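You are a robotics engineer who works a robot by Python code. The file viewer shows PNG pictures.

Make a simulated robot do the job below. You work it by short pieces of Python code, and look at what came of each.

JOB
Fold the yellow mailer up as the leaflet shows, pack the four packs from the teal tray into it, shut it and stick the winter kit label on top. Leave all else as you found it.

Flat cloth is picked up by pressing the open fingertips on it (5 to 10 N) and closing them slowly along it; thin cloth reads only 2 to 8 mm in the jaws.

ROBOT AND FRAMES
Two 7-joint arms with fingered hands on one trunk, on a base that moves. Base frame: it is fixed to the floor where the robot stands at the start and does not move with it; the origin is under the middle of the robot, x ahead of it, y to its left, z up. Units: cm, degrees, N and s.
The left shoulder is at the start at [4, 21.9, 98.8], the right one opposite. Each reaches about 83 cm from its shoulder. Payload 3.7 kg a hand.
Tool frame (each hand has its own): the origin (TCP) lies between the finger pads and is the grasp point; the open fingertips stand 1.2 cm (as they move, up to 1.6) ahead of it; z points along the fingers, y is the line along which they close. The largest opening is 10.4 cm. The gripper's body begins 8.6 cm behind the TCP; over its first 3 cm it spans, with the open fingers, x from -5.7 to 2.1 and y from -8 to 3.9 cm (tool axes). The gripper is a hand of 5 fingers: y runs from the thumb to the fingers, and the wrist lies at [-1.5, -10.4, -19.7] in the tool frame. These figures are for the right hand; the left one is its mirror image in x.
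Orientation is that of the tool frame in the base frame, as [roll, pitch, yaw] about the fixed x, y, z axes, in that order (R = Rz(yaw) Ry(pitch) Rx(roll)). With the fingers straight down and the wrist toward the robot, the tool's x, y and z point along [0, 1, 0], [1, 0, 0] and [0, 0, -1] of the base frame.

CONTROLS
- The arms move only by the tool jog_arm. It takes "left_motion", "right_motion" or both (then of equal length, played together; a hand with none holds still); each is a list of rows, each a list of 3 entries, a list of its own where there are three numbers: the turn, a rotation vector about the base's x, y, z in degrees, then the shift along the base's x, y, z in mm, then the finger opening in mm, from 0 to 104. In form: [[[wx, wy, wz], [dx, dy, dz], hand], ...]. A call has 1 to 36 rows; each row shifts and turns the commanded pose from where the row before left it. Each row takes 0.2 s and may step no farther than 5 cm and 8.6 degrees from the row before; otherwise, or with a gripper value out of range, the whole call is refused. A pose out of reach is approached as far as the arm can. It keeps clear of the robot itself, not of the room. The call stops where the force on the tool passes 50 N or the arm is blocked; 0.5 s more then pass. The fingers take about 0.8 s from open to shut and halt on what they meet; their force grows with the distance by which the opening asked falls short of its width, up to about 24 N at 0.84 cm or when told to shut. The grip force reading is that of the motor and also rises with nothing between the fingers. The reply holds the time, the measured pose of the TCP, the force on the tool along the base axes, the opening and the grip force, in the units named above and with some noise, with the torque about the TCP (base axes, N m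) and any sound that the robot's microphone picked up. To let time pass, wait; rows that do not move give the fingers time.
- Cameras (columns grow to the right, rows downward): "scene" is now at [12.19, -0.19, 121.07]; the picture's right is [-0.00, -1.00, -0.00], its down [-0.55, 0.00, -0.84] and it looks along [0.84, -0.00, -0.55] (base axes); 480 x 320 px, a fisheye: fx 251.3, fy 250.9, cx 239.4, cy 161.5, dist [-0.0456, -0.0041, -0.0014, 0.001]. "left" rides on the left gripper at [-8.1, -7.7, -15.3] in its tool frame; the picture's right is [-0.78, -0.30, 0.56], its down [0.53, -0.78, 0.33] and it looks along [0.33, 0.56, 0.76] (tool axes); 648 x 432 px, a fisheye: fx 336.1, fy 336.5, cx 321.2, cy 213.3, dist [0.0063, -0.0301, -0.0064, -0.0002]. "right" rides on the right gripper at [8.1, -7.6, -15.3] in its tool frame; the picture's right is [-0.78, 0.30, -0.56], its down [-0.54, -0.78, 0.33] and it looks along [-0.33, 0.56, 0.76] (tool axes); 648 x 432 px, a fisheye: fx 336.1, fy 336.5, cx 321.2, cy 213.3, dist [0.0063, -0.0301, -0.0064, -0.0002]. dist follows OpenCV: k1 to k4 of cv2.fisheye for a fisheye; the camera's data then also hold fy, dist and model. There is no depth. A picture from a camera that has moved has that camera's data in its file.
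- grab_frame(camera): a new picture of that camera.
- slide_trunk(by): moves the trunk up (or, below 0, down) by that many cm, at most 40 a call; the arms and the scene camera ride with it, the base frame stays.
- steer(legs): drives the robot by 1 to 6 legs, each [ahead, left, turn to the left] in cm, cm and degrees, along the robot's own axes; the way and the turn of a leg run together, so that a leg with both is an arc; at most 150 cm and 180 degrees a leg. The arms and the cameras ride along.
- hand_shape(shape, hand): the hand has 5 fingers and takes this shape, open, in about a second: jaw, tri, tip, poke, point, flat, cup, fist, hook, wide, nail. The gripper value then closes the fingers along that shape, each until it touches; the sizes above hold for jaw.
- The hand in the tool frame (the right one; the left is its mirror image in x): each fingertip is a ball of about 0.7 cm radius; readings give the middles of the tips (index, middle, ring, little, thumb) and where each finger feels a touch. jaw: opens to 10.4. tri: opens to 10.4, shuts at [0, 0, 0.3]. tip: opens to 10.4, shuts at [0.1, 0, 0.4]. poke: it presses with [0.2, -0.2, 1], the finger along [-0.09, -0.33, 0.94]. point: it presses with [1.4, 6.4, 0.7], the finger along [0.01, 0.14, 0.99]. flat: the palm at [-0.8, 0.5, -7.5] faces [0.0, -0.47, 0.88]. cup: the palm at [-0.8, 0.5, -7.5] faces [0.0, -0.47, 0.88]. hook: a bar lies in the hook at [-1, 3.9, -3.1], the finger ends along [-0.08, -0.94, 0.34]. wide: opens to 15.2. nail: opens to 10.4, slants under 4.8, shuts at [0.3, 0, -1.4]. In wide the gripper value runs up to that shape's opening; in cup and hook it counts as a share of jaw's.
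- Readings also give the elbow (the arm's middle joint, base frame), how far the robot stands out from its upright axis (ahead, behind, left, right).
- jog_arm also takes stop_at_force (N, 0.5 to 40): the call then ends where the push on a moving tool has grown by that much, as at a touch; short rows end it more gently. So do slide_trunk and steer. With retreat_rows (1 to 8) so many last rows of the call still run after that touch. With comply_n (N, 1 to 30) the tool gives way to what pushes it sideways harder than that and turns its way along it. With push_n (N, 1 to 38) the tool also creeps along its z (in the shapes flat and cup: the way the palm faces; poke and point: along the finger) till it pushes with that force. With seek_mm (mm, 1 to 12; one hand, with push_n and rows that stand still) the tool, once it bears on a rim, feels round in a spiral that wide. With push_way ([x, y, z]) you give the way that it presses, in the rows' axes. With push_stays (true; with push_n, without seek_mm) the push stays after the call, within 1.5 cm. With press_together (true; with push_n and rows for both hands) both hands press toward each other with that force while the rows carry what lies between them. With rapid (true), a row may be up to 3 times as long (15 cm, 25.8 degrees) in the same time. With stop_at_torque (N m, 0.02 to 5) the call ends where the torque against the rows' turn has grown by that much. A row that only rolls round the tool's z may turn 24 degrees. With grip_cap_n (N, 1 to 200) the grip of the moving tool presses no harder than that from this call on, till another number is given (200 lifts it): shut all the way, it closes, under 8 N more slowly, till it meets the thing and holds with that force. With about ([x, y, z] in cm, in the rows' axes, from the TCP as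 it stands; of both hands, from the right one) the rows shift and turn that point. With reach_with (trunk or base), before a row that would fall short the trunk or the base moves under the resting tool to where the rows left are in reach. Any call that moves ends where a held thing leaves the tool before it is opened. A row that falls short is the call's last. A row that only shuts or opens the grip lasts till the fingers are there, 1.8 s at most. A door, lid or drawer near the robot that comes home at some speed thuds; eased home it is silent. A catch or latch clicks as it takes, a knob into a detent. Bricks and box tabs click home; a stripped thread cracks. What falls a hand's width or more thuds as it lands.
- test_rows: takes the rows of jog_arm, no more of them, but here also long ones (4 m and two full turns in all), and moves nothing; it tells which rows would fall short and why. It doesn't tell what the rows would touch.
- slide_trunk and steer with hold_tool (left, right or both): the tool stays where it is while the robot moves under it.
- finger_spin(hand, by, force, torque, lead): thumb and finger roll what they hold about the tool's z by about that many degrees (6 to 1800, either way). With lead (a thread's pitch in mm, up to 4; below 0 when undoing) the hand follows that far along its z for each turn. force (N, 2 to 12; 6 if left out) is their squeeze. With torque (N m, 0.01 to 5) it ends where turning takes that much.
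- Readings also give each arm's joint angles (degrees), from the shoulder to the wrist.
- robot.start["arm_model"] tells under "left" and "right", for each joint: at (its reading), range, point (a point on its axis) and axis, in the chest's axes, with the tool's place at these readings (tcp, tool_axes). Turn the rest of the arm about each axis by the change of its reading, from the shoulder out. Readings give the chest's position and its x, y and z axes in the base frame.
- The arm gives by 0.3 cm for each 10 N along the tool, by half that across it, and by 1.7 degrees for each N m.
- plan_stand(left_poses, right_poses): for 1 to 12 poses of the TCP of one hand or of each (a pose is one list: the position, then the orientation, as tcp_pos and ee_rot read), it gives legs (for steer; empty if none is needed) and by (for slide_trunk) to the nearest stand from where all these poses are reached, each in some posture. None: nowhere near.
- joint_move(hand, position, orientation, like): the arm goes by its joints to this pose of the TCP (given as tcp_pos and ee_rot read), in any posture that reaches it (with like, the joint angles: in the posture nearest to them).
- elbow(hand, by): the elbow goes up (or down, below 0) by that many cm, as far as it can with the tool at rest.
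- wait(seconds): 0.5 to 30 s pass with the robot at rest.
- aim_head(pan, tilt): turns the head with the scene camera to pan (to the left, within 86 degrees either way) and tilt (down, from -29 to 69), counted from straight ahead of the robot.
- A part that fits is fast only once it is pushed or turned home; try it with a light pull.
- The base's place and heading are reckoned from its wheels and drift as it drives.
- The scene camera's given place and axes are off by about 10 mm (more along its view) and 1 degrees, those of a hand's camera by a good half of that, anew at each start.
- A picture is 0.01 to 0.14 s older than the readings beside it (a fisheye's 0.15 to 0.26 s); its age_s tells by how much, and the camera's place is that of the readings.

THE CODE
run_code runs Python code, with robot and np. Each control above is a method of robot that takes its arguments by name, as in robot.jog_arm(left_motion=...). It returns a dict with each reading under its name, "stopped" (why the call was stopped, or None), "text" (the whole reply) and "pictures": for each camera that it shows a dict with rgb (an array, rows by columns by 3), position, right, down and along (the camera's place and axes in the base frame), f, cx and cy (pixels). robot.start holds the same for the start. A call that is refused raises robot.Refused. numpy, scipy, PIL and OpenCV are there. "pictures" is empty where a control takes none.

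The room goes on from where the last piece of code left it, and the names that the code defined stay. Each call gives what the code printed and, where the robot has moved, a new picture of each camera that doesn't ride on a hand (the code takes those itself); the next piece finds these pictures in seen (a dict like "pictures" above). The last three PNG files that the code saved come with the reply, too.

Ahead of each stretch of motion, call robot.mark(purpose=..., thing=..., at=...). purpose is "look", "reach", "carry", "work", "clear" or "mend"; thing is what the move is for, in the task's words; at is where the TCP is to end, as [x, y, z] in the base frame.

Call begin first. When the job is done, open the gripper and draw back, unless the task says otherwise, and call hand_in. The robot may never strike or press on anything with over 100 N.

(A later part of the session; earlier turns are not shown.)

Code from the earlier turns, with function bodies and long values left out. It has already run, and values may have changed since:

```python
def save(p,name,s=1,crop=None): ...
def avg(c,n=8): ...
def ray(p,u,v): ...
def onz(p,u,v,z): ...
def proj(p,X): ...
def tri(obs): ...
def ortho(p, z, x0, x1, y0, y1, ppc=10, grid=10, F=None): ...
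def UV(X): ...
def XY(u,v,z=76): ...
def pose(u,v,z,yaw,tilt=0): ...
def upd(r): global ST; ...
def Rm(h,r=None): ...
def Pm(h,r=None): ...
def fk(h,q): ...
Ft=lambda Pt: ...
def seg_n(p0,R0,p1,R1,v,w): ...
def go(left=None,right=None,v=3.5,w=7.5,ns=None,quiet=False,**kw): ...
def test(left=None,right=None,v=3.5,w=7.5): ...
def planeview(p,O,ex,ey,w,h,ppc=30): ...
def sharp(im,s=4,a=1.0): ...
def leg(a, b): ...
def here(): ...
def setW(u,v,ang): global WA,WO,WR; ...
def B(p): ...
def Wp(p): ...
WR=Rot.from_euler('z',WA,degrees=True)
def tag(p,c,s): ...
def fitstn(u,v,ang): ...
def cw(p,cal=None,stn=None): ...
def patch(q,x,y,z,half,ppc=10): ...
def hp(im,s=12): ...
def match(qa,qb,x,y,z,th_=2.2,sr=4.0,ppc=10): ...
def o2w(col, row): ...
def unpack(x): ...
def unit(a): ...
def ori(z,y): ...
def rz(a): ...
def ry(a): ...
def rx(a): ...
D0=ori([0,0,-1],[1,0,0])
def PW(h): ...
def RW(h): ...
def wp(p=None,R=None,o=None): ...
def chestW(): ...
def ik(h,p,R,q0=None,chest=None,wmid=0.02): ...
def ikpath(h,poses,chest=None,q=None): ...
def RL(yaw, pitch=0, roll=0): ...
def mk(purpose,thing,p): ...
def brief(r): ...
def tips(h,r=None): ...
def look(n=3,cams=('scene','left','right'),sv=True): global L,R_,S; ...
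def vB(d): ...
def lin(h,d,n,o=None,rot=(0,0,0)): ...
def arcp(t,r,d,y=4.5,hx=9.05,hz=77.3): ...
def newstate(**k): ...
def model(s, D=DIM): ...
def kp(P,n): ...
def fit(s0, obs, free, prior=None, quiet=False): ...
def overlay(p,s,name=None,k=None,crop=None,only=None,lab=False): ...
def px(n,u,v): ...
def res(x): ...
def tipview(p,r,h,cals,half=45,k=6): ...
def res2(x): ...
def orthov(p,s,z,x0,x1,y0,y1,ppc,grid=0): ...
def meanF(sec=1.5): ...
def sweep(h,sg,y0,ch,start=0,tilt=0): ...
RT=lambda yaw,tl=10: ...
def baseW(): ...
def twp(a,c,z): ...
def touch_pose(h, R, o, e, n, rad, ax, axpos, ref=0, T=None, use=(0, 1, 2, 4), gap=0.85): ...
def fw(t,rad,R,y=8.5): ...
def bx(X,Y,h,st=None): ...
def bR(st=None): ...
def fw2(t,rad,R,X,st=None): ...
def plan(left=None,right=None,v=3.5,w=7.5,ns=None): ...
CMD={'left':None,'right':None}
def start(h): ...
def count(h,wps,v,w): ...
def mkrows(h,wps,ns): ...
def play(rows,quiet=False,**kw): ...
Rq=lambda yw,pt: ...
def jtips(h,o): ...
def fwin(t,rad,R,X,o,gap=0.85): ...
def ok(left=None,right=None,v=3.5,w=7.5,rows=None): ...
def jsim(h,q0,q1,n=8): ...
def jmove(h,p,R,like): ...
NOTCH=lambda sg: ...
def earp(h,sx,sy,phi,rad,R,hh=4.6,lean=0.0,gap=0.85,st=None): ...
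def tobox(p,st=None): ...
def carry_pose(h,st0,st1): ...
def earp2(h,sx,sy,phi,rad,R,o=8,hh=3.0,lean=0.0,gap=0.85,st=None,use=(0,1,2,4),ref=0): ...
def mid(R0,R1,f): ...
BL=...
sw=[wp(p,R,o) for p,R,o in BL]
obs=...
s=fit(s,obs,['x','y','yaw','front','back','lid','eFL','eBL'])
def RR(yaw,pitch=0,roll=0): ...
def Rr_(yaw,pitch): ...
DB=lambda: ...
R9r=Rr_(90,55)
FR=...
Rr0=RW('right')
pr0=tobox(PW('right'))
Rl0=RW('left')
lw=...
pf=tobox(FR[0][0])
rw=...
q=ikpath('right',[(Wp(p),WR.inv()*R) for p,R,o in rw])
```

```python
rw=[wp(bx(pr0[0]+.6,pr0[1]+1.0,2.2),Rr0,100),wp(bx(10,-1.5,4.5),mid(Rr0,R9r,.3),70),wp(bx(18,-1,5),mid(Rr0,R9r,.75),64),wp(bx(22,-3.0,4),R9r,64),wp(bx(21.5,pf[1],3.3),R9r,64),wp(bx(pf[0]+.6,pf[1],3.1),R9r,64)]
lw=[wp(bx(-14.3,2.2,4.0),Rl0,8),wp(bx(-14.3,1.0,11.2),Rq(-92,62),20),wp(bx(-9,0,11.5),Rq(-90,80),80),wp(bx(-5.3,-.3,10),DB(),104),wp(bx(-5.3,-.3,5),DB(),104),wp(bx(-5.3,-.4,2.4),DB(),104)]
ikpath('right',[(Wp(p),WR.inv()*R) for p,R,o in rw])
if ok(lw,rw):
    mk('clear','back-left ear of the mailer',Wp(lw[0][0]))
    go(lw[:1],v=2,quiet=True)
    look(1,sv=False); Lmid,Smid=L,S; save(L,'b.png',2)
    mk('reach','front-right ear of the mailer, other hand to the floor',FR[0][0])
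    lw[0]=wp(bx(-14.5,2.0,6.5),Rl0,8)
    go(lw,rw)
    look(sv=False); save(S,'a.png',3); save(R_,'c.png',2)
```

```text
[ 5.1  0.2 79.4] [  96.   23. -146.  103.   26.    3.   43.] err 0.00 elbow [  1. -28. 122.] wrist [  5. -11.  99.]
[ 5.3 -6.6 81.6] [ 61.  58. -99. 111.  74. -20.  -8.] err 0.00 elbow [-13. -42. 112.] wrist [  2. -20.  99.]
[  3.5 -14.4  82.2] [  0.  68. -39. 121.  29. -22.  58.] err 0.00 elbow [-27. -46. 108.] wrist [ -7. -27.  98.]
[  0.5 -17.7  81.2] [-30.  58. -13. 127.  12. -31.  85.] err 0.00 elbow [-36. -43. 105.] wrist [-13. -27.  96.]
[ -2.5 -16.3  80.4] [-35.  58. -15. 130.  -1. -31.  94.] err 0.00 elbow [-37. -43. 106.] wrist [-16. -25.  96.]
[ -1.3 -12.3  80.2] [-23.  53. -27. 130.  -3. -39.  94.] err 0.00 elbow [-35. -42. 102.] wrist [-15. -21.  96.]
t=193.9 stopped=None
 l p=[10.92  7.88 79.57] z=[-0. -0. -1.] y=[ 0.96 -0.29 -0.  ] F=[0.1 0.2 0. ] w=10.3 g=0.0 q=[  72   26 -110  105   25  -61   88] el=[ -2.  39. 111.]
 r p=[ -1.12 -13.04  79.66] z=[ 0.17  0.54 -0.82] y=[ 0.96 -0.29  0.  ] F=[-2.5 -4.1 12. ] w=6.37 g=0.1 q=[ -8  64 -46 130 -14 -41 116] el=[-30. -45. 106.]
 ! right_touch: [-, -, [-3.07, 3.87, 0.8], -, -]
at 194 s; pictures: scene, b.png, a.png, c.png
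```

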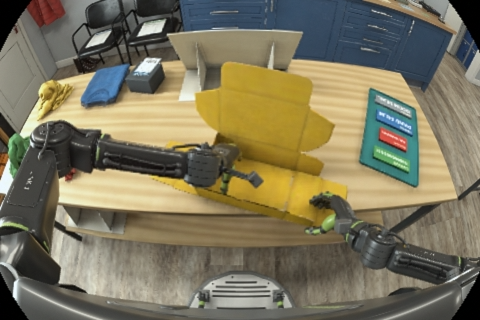

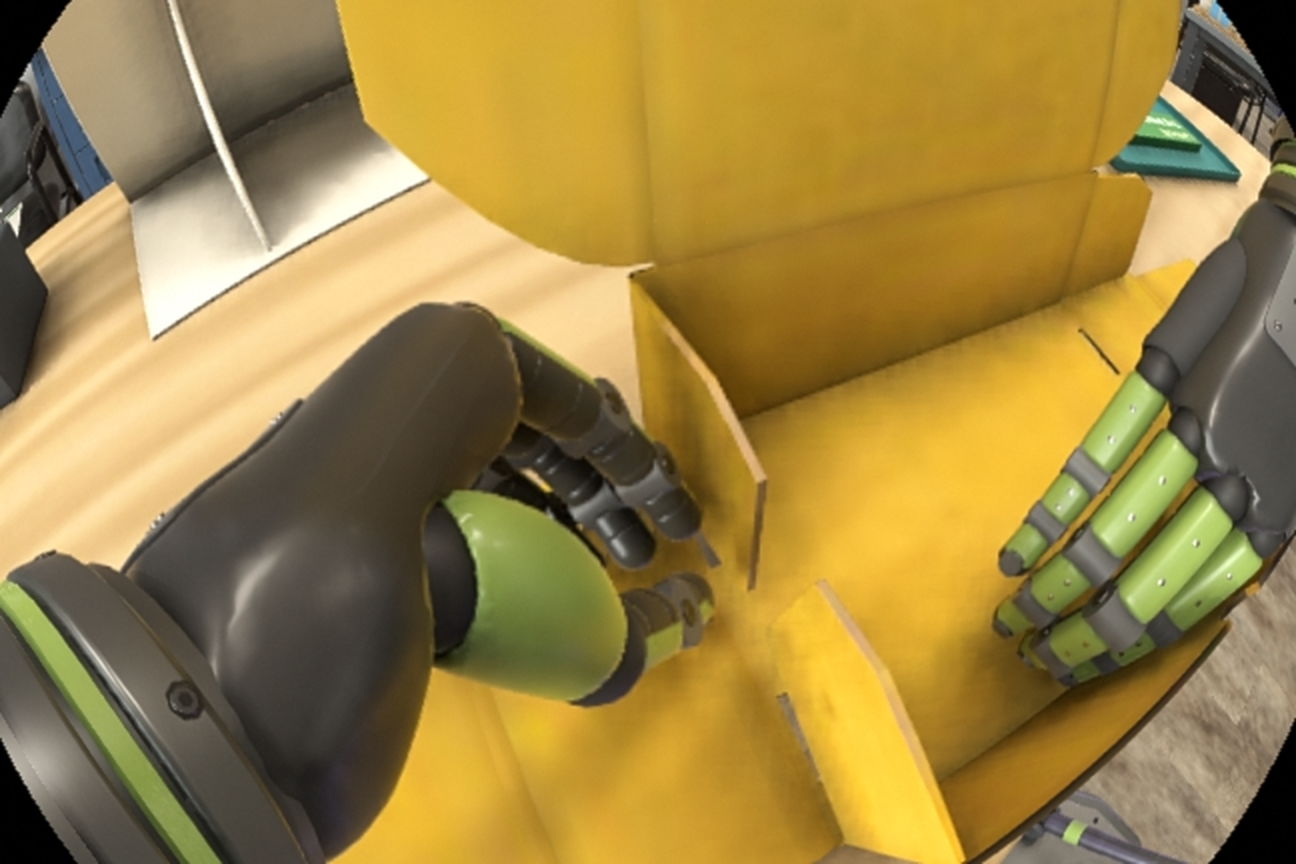

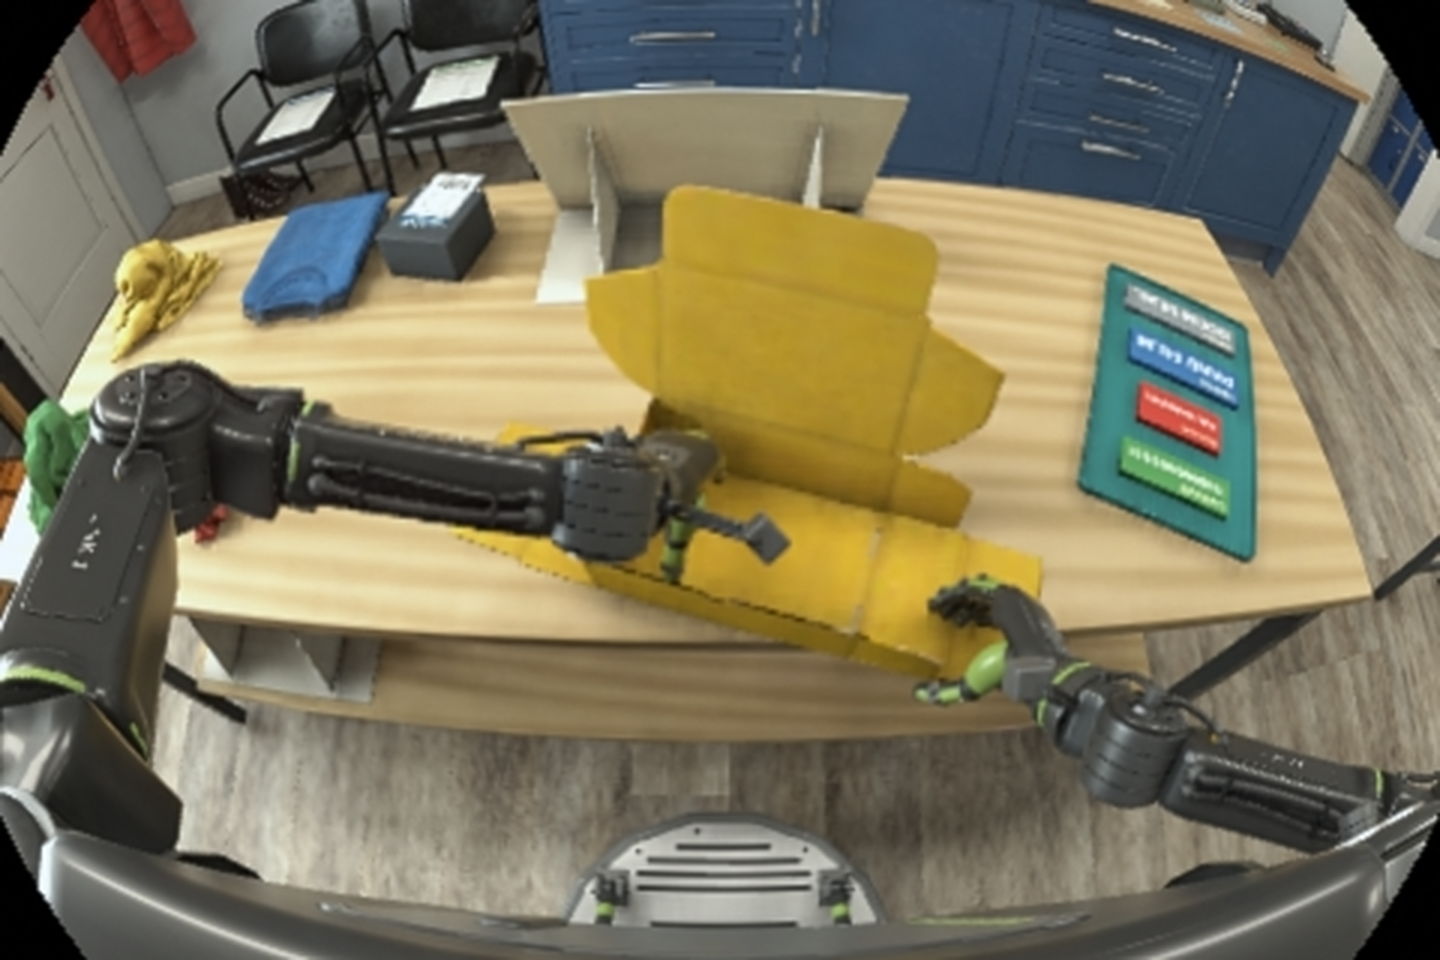

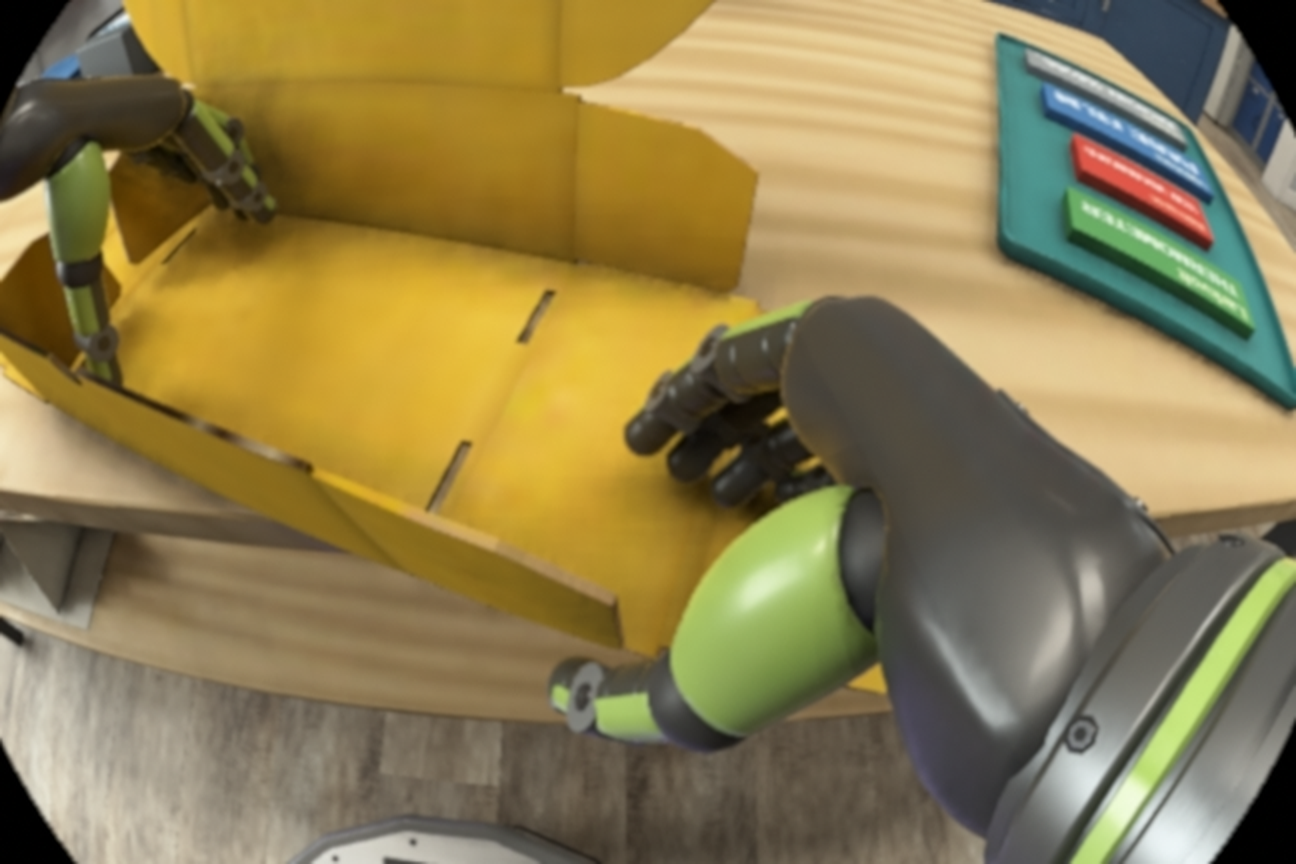

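```python
obs=[(S,('siL',1),454,535),(S,('siR',2),1042,555),(S,('dL',5),585,280),(S,('dR',5),1004,374),(S,('eBR',2),972,493),
(R_,'sRB0',549,292),(R_,'sRB1',522,342),(R_,'sRF1',466,442),(R_,('back',2),582,93),(R_,('eBR',2),757,173),(R_,('eBR',3),699,129),(R_,('front',2),309,468),(R_,('eFR',2),616,600),(R_,('eFR',3),497,545),(R_,('eBL',1),130,262),(R_,('eFL',2),49,235)]
s.update(eBL=90)
s=fit(s,obs,['x','y','yaw','front','back','lid','eFL','eBL','eFR','eBR'])
overlay(R_,s,'c.png')
print(tobox(tips('left')).round(1),tobox(PW('left')),tobox(tips('right')).round(1))
```

```text
{'x': 9.5, 'y': 2.8, 'yaw': -106.7, 'front': 84.9, 'back': 77.3, 'lid': 4.7, 'eFL': 73.0, 'eBL': 95.3, 'eFR': -1.6, 'eBR': 5.0}
res [0.8 1.5 0.2 1.1 1.2 0.6 0.5 0.5 0.8 0.5 0.9 0.2 0.3 0.6 0.2 4. ]
[[-4.7  5.6  2.1]
 [-6.4  5.8  2. ]
 [-8.1  5.9  2.3]
 [-9.6  5.6  4.3]
 [-5.2 -5.9  2.2]] [-5.26269802 -0.07702528  2.42      ] [[17.5 -1.7  2.6]
 [19.  -1.6  1.6]
 [20.5 -1.8  1. ]
 [22.3 -1.5  1.1]
 [18.1 -9.5  2.3]]
at 194 s; pictures: c.png
```

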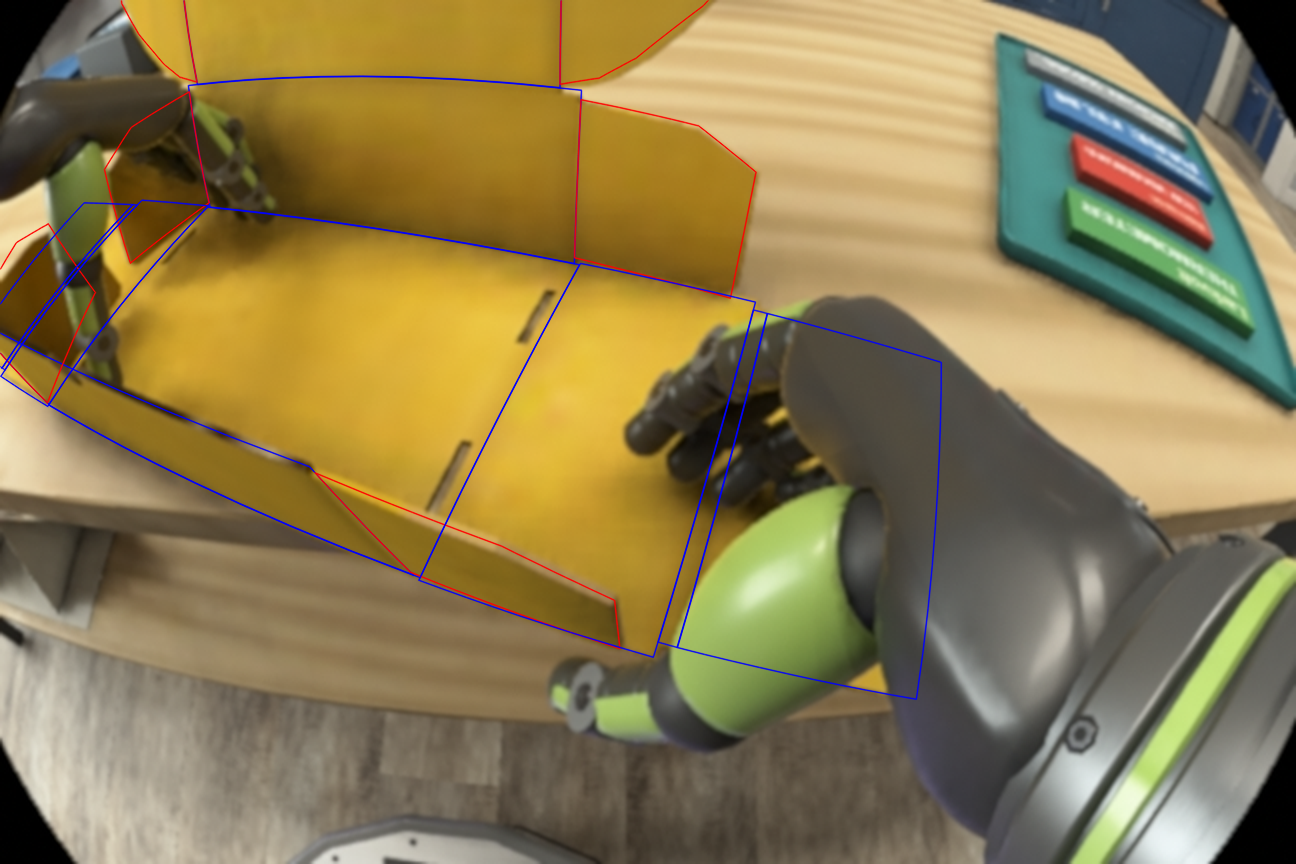

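```python
s['eFL']=94; s['eBR']=1; s['back']=79
mk('work','mailer floor, hold it down',bx(-5.3,-.6,1.2))
CMD['right']=None
rows=plan([wp(bx(-5.3,-.6,1.4),DB(),104)],ns=[2]); rows['right']=lin('right',[0,0,1.0],2,64)
play(rows,quiet=True); CMD['right']=None
r=play({'left':lin('left',[0,0,0],5,104)},push_n=22,push_way=[0,0,-1],push_stays=True)
R9r=Rr_(90,55)
FR=[(earp2('right',1,-1,ph,rad,R9r,o=64,lean=.15,hh=2.95,use=(4,),ref=4),R9r,64) for ph,rad in ((0,5.4),(22,5.3),(45,5.3),(70,5.2),(95,5),(110,4.9),(123,4.8))]
sw=[wp(*a) for a in FR]
print(tobox(PW('right')))
if abs(tobox(PW('right'))[2]-3.1)<.3 and ok(right=sw):
    mk('work','front-right ear of the mailer',FR[-1][0])
    r=go(right=sw,stop_at_force=8)
look()
```

```text
t=196.8 stopped=None
 l p=[10.7   7.96 78.23] z=[ 0.04 -0.01 -1.  ] y=[ 0.96 -0.28  0.04] F=[-5.   3.7 21.9] w=10.21 g=0.1 q=[  68   26 -110  104   19  -61   90] el=[ -3.  39. 109.]
 r p=[ -1.43 -12.63  80.17] z=[ 0.15  0.56 -0.82] y=[ 0.96 -0.28 -0.01] F=[-0.6  0.3  0.9] w=6.37 g=0.0 q=[ -6  65 -48 130 -13 -41 116] el=[-29. -45. 106.]
 ! left_mean force: [3.5, -0.14, 15.5]
 ! left_still pressing with: 22
 ! left_touch: [-, [0.87, 5.93, 1.21], -, -, [-0.04, -6.12, 0.72]]
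 ! right_mean force: [0.08, -0.04, 0.0]
[17.93376763 -6.00806073  3.02      ]
t=203.1 stopped=None
 l p=[10.8   7.96 78.3 ] z=[ 0.03 -0.01 -1.  ] y=[ 0.96 -0.29  0.03] F=[-3.3  2.3 21.4] w=9.31 g=0.1 q=[  69   26 -110  104   20  -61   89] el=[ -2.  40. 110.]
 r p=[ 7.35 -7.14 80.13] z=[ 0.16  0.55 -0.82] y=[ 0.96 -0.29 -0.  ] F=[-0.1 -2.1  0.5] w=6.62 g=0.1 q=[ 13  50 -54 120   2 -49 102] el=[-23. -40. 100.]
 ! left_still pressing with: 22
 ! left_touch: [-, [0.85, 6.16, 1.19], -, -, [-0.39, -6.48, 0.68]]
 ! right_touch: [-, -, -, -, [0.48, -4.56, 1.19]]
at 204 s; pictures: scene, a.png, b.png, c.png
```

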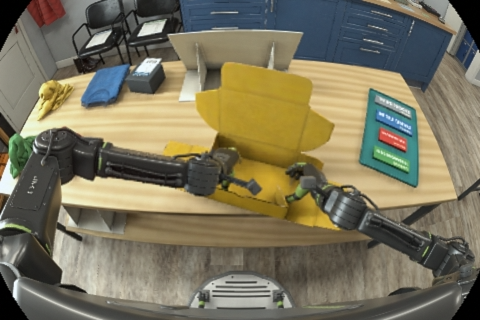

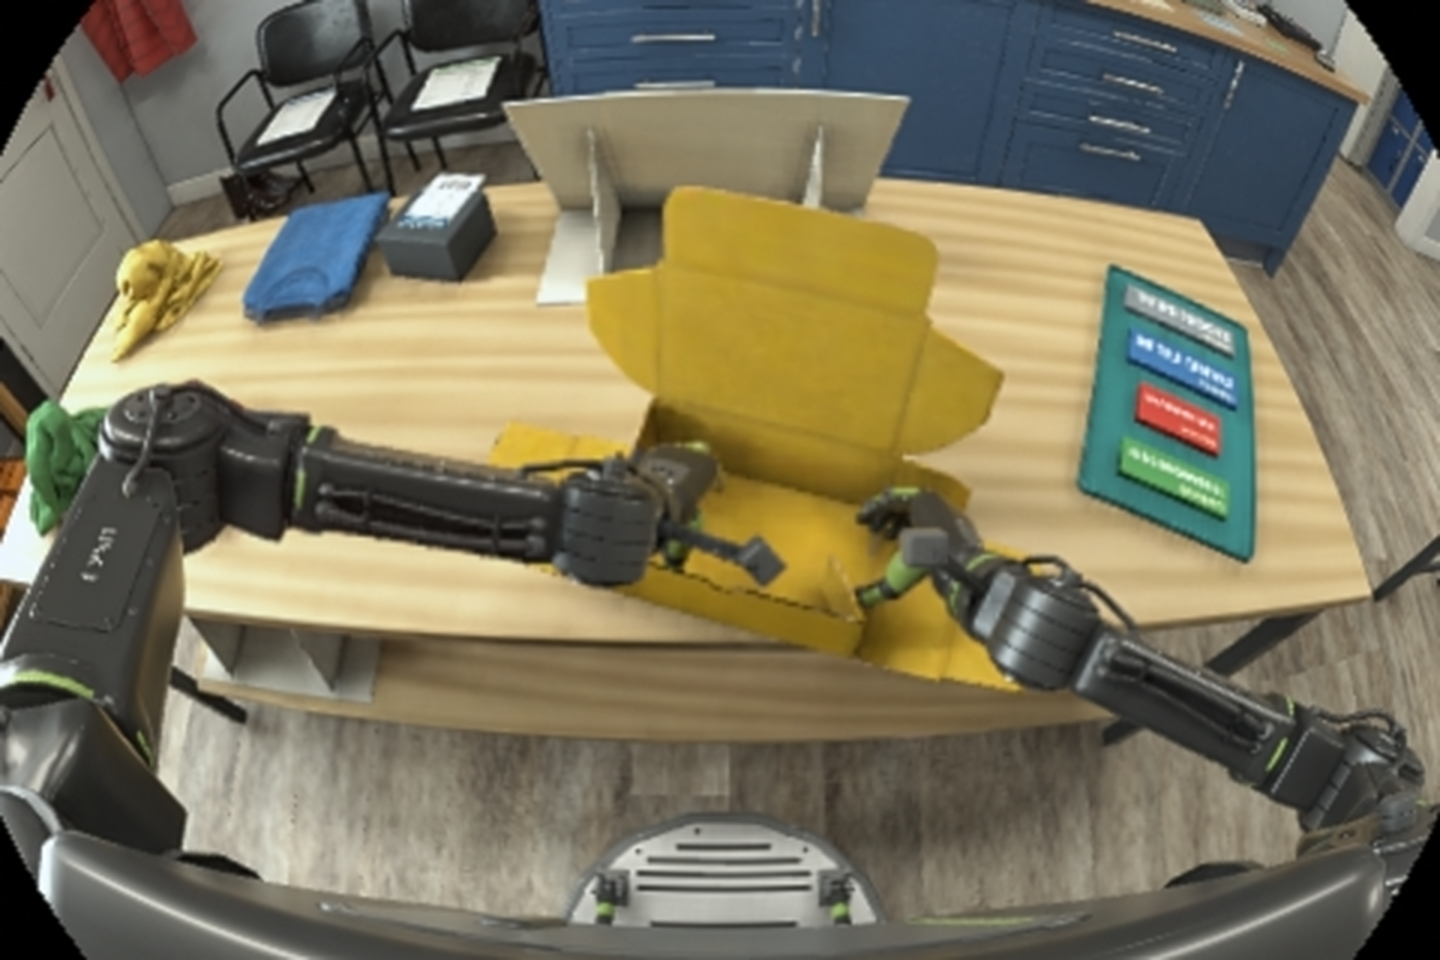

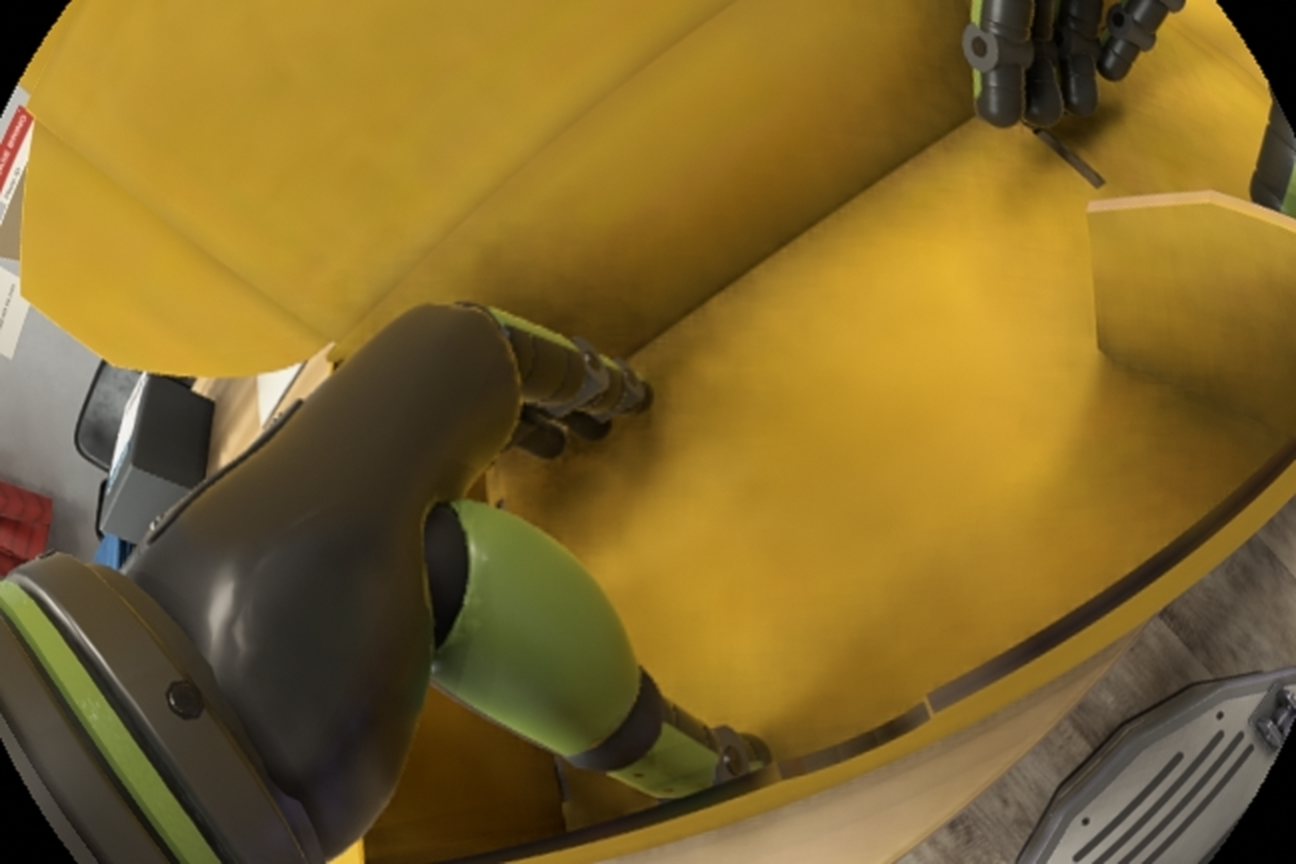

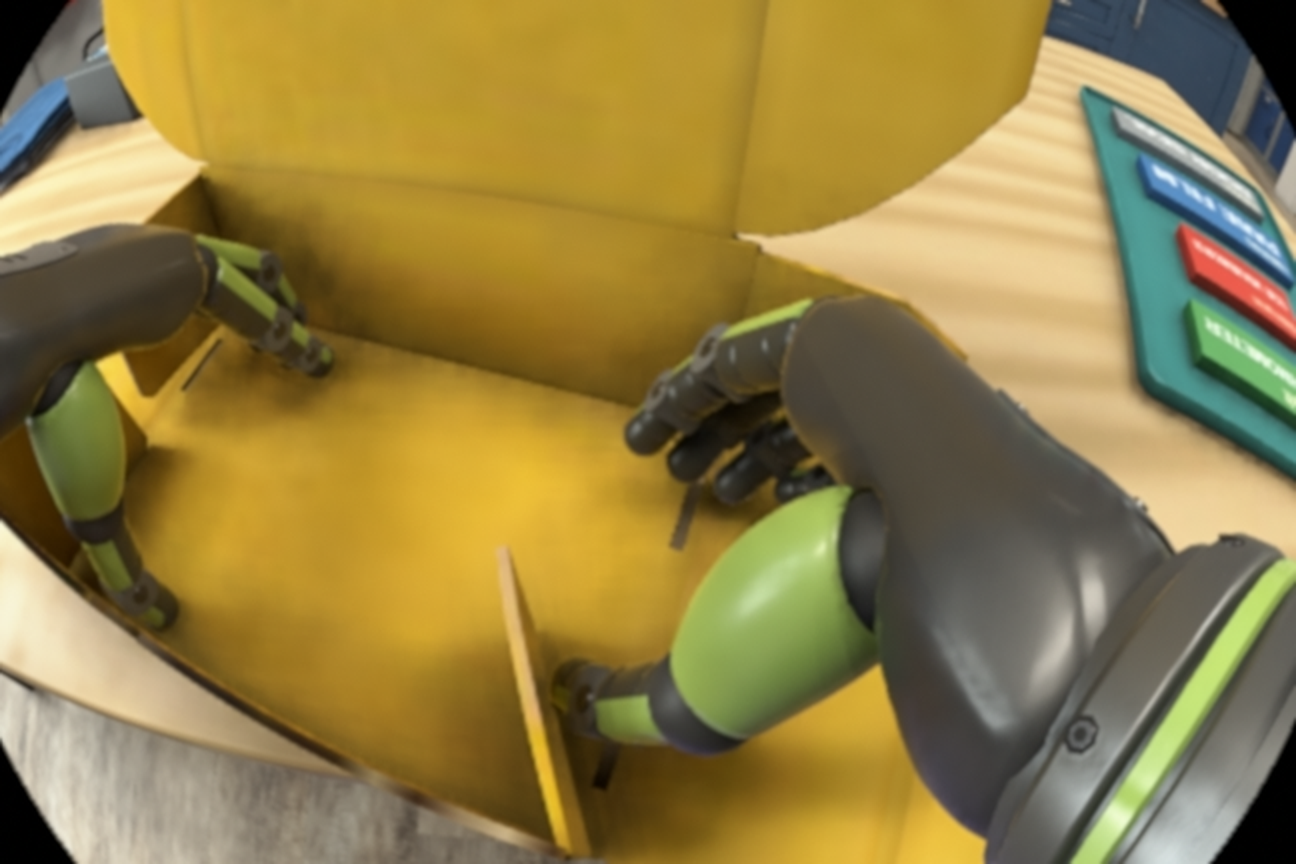

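```python
obs=[(S,('dL',5),586,281),(S,('dR',5),1002,374),(S,('eBR',2),971,494),
(R_,'sRB1',677,547),(R_,'sRF0',599,787),(R_,'sLB1',186,388),(R_,('back',2),760,246),(R_,('back',1),200,175),(R_,('eFR',2),504,549),(R_,('eBL',1),142,396),(R_,('eFL',1),146,441),(L,('eFR',2),1088,206),(L,('eFR',1),1098,348),(L,('eFR',3),1210,196),(L,'sRB1',1099,183),(S,('front',2),865,622)]
s.update(eFR=120)
s=fit(s,obs,['x','y','yaw','front','back','lid','eFL','eBL','eFR','eBR'])
R9r=Rr_(90,55)
BR=[(earp2('right',1,1,ph,rad,Rr_(yw,55),o=o,lean=ln,hh=3.15,use=(0,1,2)),Rr_(yw,55),o) for ph,yw,o,rad,ln in ((-10,90,60,5.3,.6),(20,90,60,5.3,.3),(45,90,50,5.2,.15),(60,92,44,4.9,.1),(75,95,42,4.6,.1),(92,98,42,4.2,.1),(98,98,8,4.1,.1),(110,96,8,4.4,.2),(123,93,8,4.7,.2))]
print([tobox(p).round(1) for p,_,_ in BR])
b0=tobox(BR[0][0])
app=[wp(bx(15,1.2,3.3),R9r,64),wp(bx(21.0,2.3,3.3),R9r,62),wp(bx(21.5,b0[1]-.6,3.1),R9r,60),wp(bx(20,b0[1],3.1),R9r,60),wp(BR[0][0],R9r,60)]
sw=[wp(*a) for a in BR[1:]]
if abs(s['eFR']-123)<6 and ok(right=app+sw):
    mk('reach','back-right ear of the mailer',BR[0][0])
    r=go(right=app,v=2.5)
    print(tobox(tips('right')).round(1))
    if not r['stopped'] and np.linalg.norm(r['right_ft_force'])<3:
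        mk('work','back-right ear of the mailer',BR[-1][0])
        r=go(right=sw,stop_at_force=8)
look()
```

```text
{'x': 9.7, 'y': 2.9, 'yaw': -106.9, 'front': 92.6, 'back': 82.2, 'lid': -2.6, 'eFL': 92.7, 'eBL': 88.6, 'eFR': 122.6, 'eBR': 2.1}
res [0.5 1.2 0.9 1.2 0.9 1.5 1.1 4.  1.3 0.4 0.8 1.6 2.7 0.5 1.7 0.9]
[array([17.6,  6.7,  3.1]), array([17.8,  3.2,  3.1]), array([16.8,  1.5,  3.1]), array([15.9,  1.1,  3.1]), array([14.8,  0.8,  3.1]), array([13.7,  0.9,  3.1]), array([13. ,  2.6,  3.1]), array([12. ,  2.4,  3.1]), array([10.8,  2.4,  3.1])]
t=208.2 stopped=None
 l p=[10.81  7.94 78.29] z=[ 0.03 -0.01 -1.  ] y=[ 0.96 -0.28  0.03] F=[-1.6  2.  22.3] w=9.32 g=0.0 q=[  69   26 -110  104   20  -61   90] el=[ -2.  39. 110.]
 r p=[ 11.28 -15.68  80.22] z=[ 0.16  0.55 -0.82] y=[ 0.96 -0.29  0.  ] F=[ 0.3 -0.4  0.1] w=6.06 g=0.1 q=[ 18  60 -54 112  14 -33  98] el=[-22. -44. 105.]
 ! left_still pressing with: 22
 ! left_touch: [-, [0.92, 6.18, 1.03], -, -, [-0.32, -6.51, 0.72]]
[[16.7 10.6  3.1]
 [18.  10.6  2.2]
 [19.6 10.7  1.5]
 [21.5 10.9  1.6]
 [17.1  3.1  2.8]]
t=213.9 stopped=None
 l p=[10.83  7.96 78.3 ] z=[ 0.03 -0.01 -1.  ] y=[ 0.96 -0.29  0.03] F=[-2.4  2.2 22.6] w=9.33 g=0.0 q=[  69   26 -110  104   20  -61   89] el=[ -3.  39. 109.]
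 r p=[ 8.78 -8.29 80.25] z=[ 0.14  0.56 -0.82] y=[ 0.97 -0.24 -0.  ] F=[-0.5 -1.2 -0.5] w=0.82 g=0.0 q=[ 16  52 -55 117   7 -43  98] el=[-22. -41. 101.]
 ! left_still pressing with: 22
 ! left_touch: [-, [0.95, 6.27, 1.03], -, -, [-0.33, -6.45, 0.77]]
 ! right_touch: [[1.06, 1.91, 0.57], -, -, -, -]
at 215 s; pictures: scene, a.png, b.png, c.png
```

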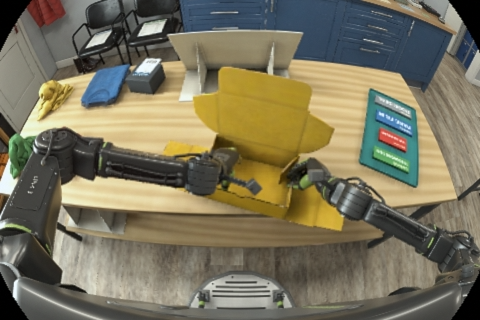

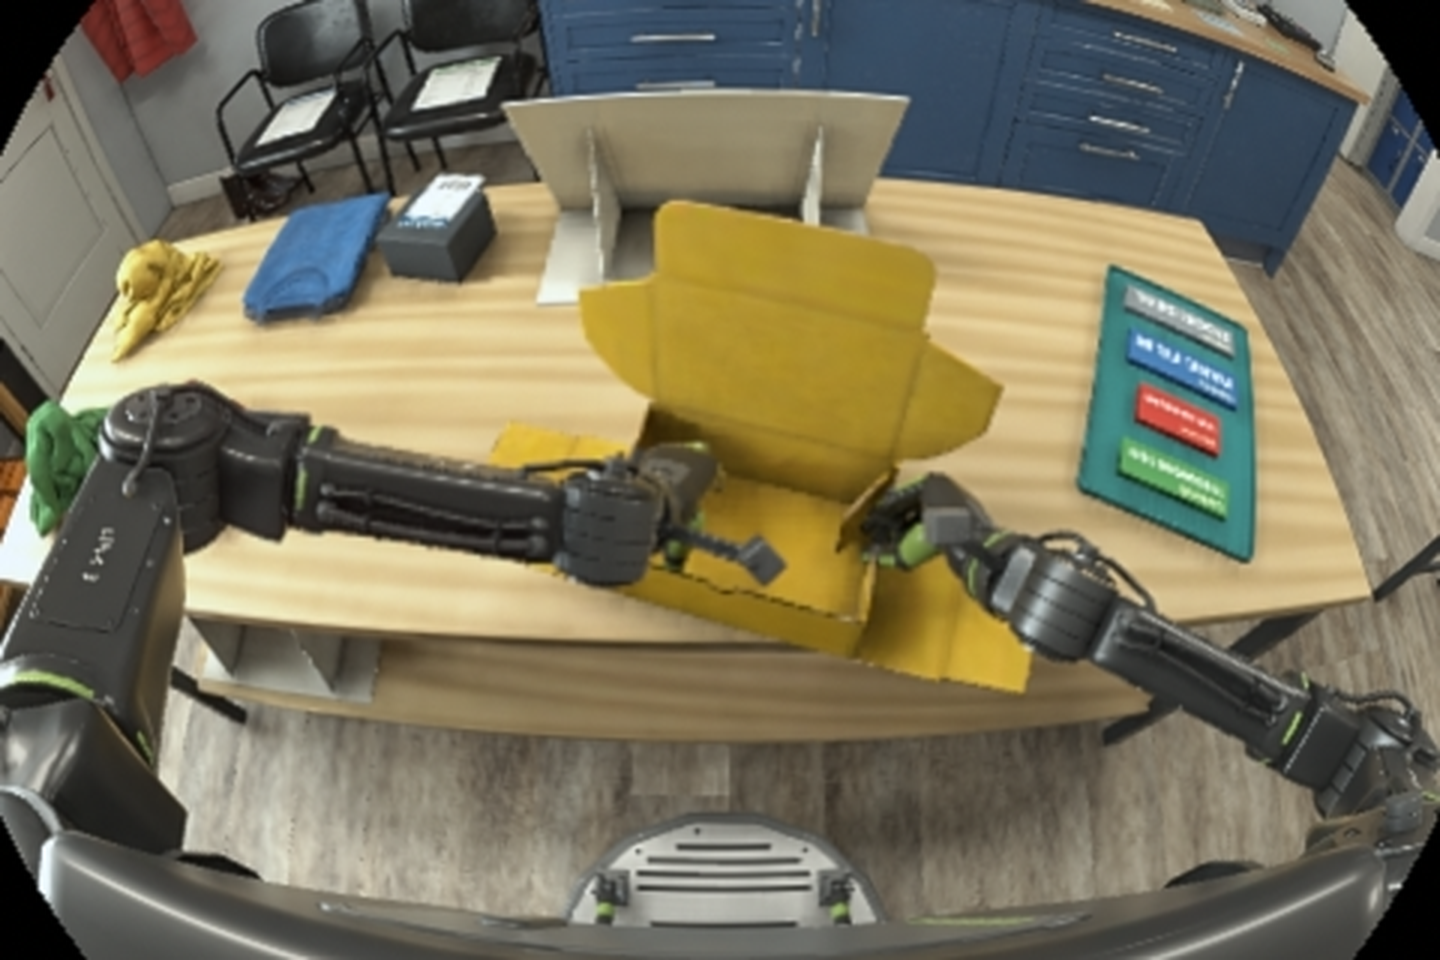

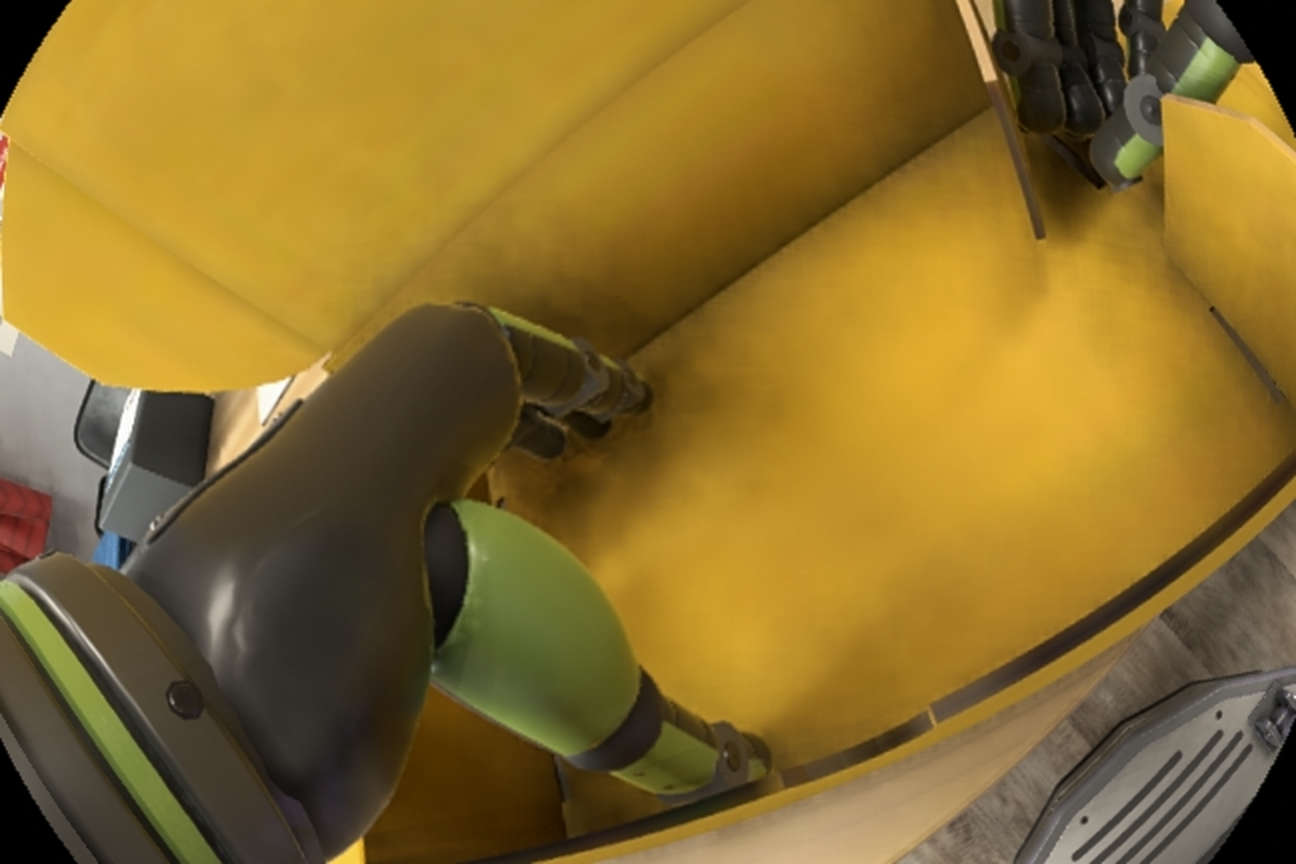

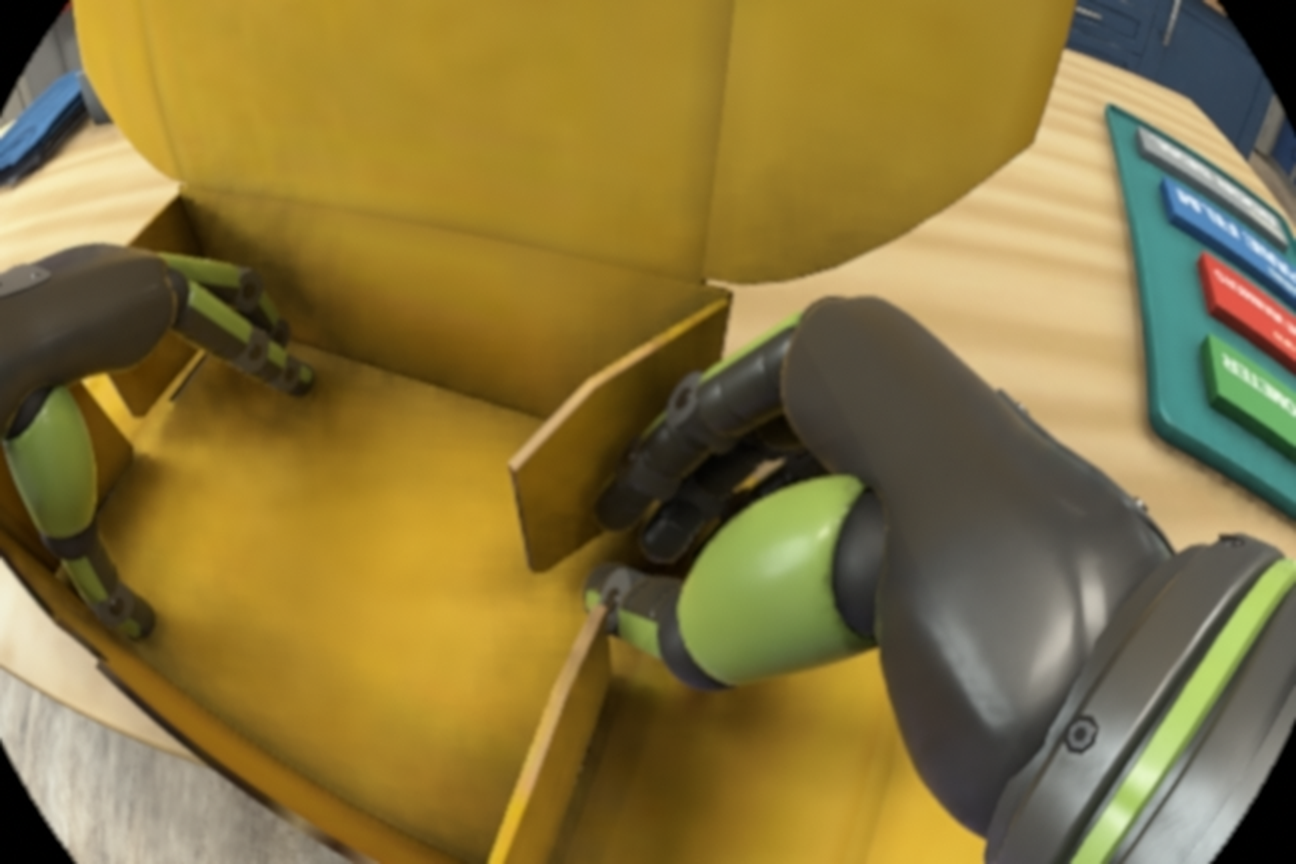

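```python
print(NOTCH(1))
obs=[(S,('dL',5),580,291),(S,('dR',5),1001,388),(S,('siR',1),1024,692),(S,('siL',2),510,423),
(R_,'sLB1',173,399),(R_,('back',2),733,291),(R_,('back',1),181,193),(R_,('eBR',2),512,467),(R_,('eBR',1),534,571),(R_,('eBR',3),592,380),(R_,('eFR',2),600,607),(R_,('eFR',3),557,697),(R_,('eBL',1),135,415),(R_,('eFL',1),133,455),
(L,('eFR',2),1163,98),(L,('eFR',1),1167,257),(L,('eBR',2),989,82),(L,('eBR',1),1041,238),(L,'sRB1',1101,186),(L,'sRF1',1213,308),(S,('front',2),865,622),(L,NOTCH(-1),778,772),(L,NOTCH(1),932,715)]
s.update(eBR=120,eFR=90)
s=fit(s,obs,['x','y','yaw','front','back','lid','eFL','eBL','eFR','eBR'])
overlay(L,s,'b.png');overlay(R_,s,'c.png')
```

```text
('front', 0.98, 7.8)
{'x': 9.7, 'y': 2.9, 'yaw': -106.9, 'front': 91.7, 'back': 84.4, 'lid': 1.1, 'eFL': 97.0, 'eBL': 92.6, 'eFR': 92.9, 'eBR': 119.4}
res [1.  1.3 0.1 0.9 1.9 2.  4.2 1.1 0.7 1.2 1.3 2.1 0.1 1.6 1.2 1.4 2.1 2.
 1.2 1.  0.6 2.3 0.4]
at 215 s; pictures: b.png, c.png
```

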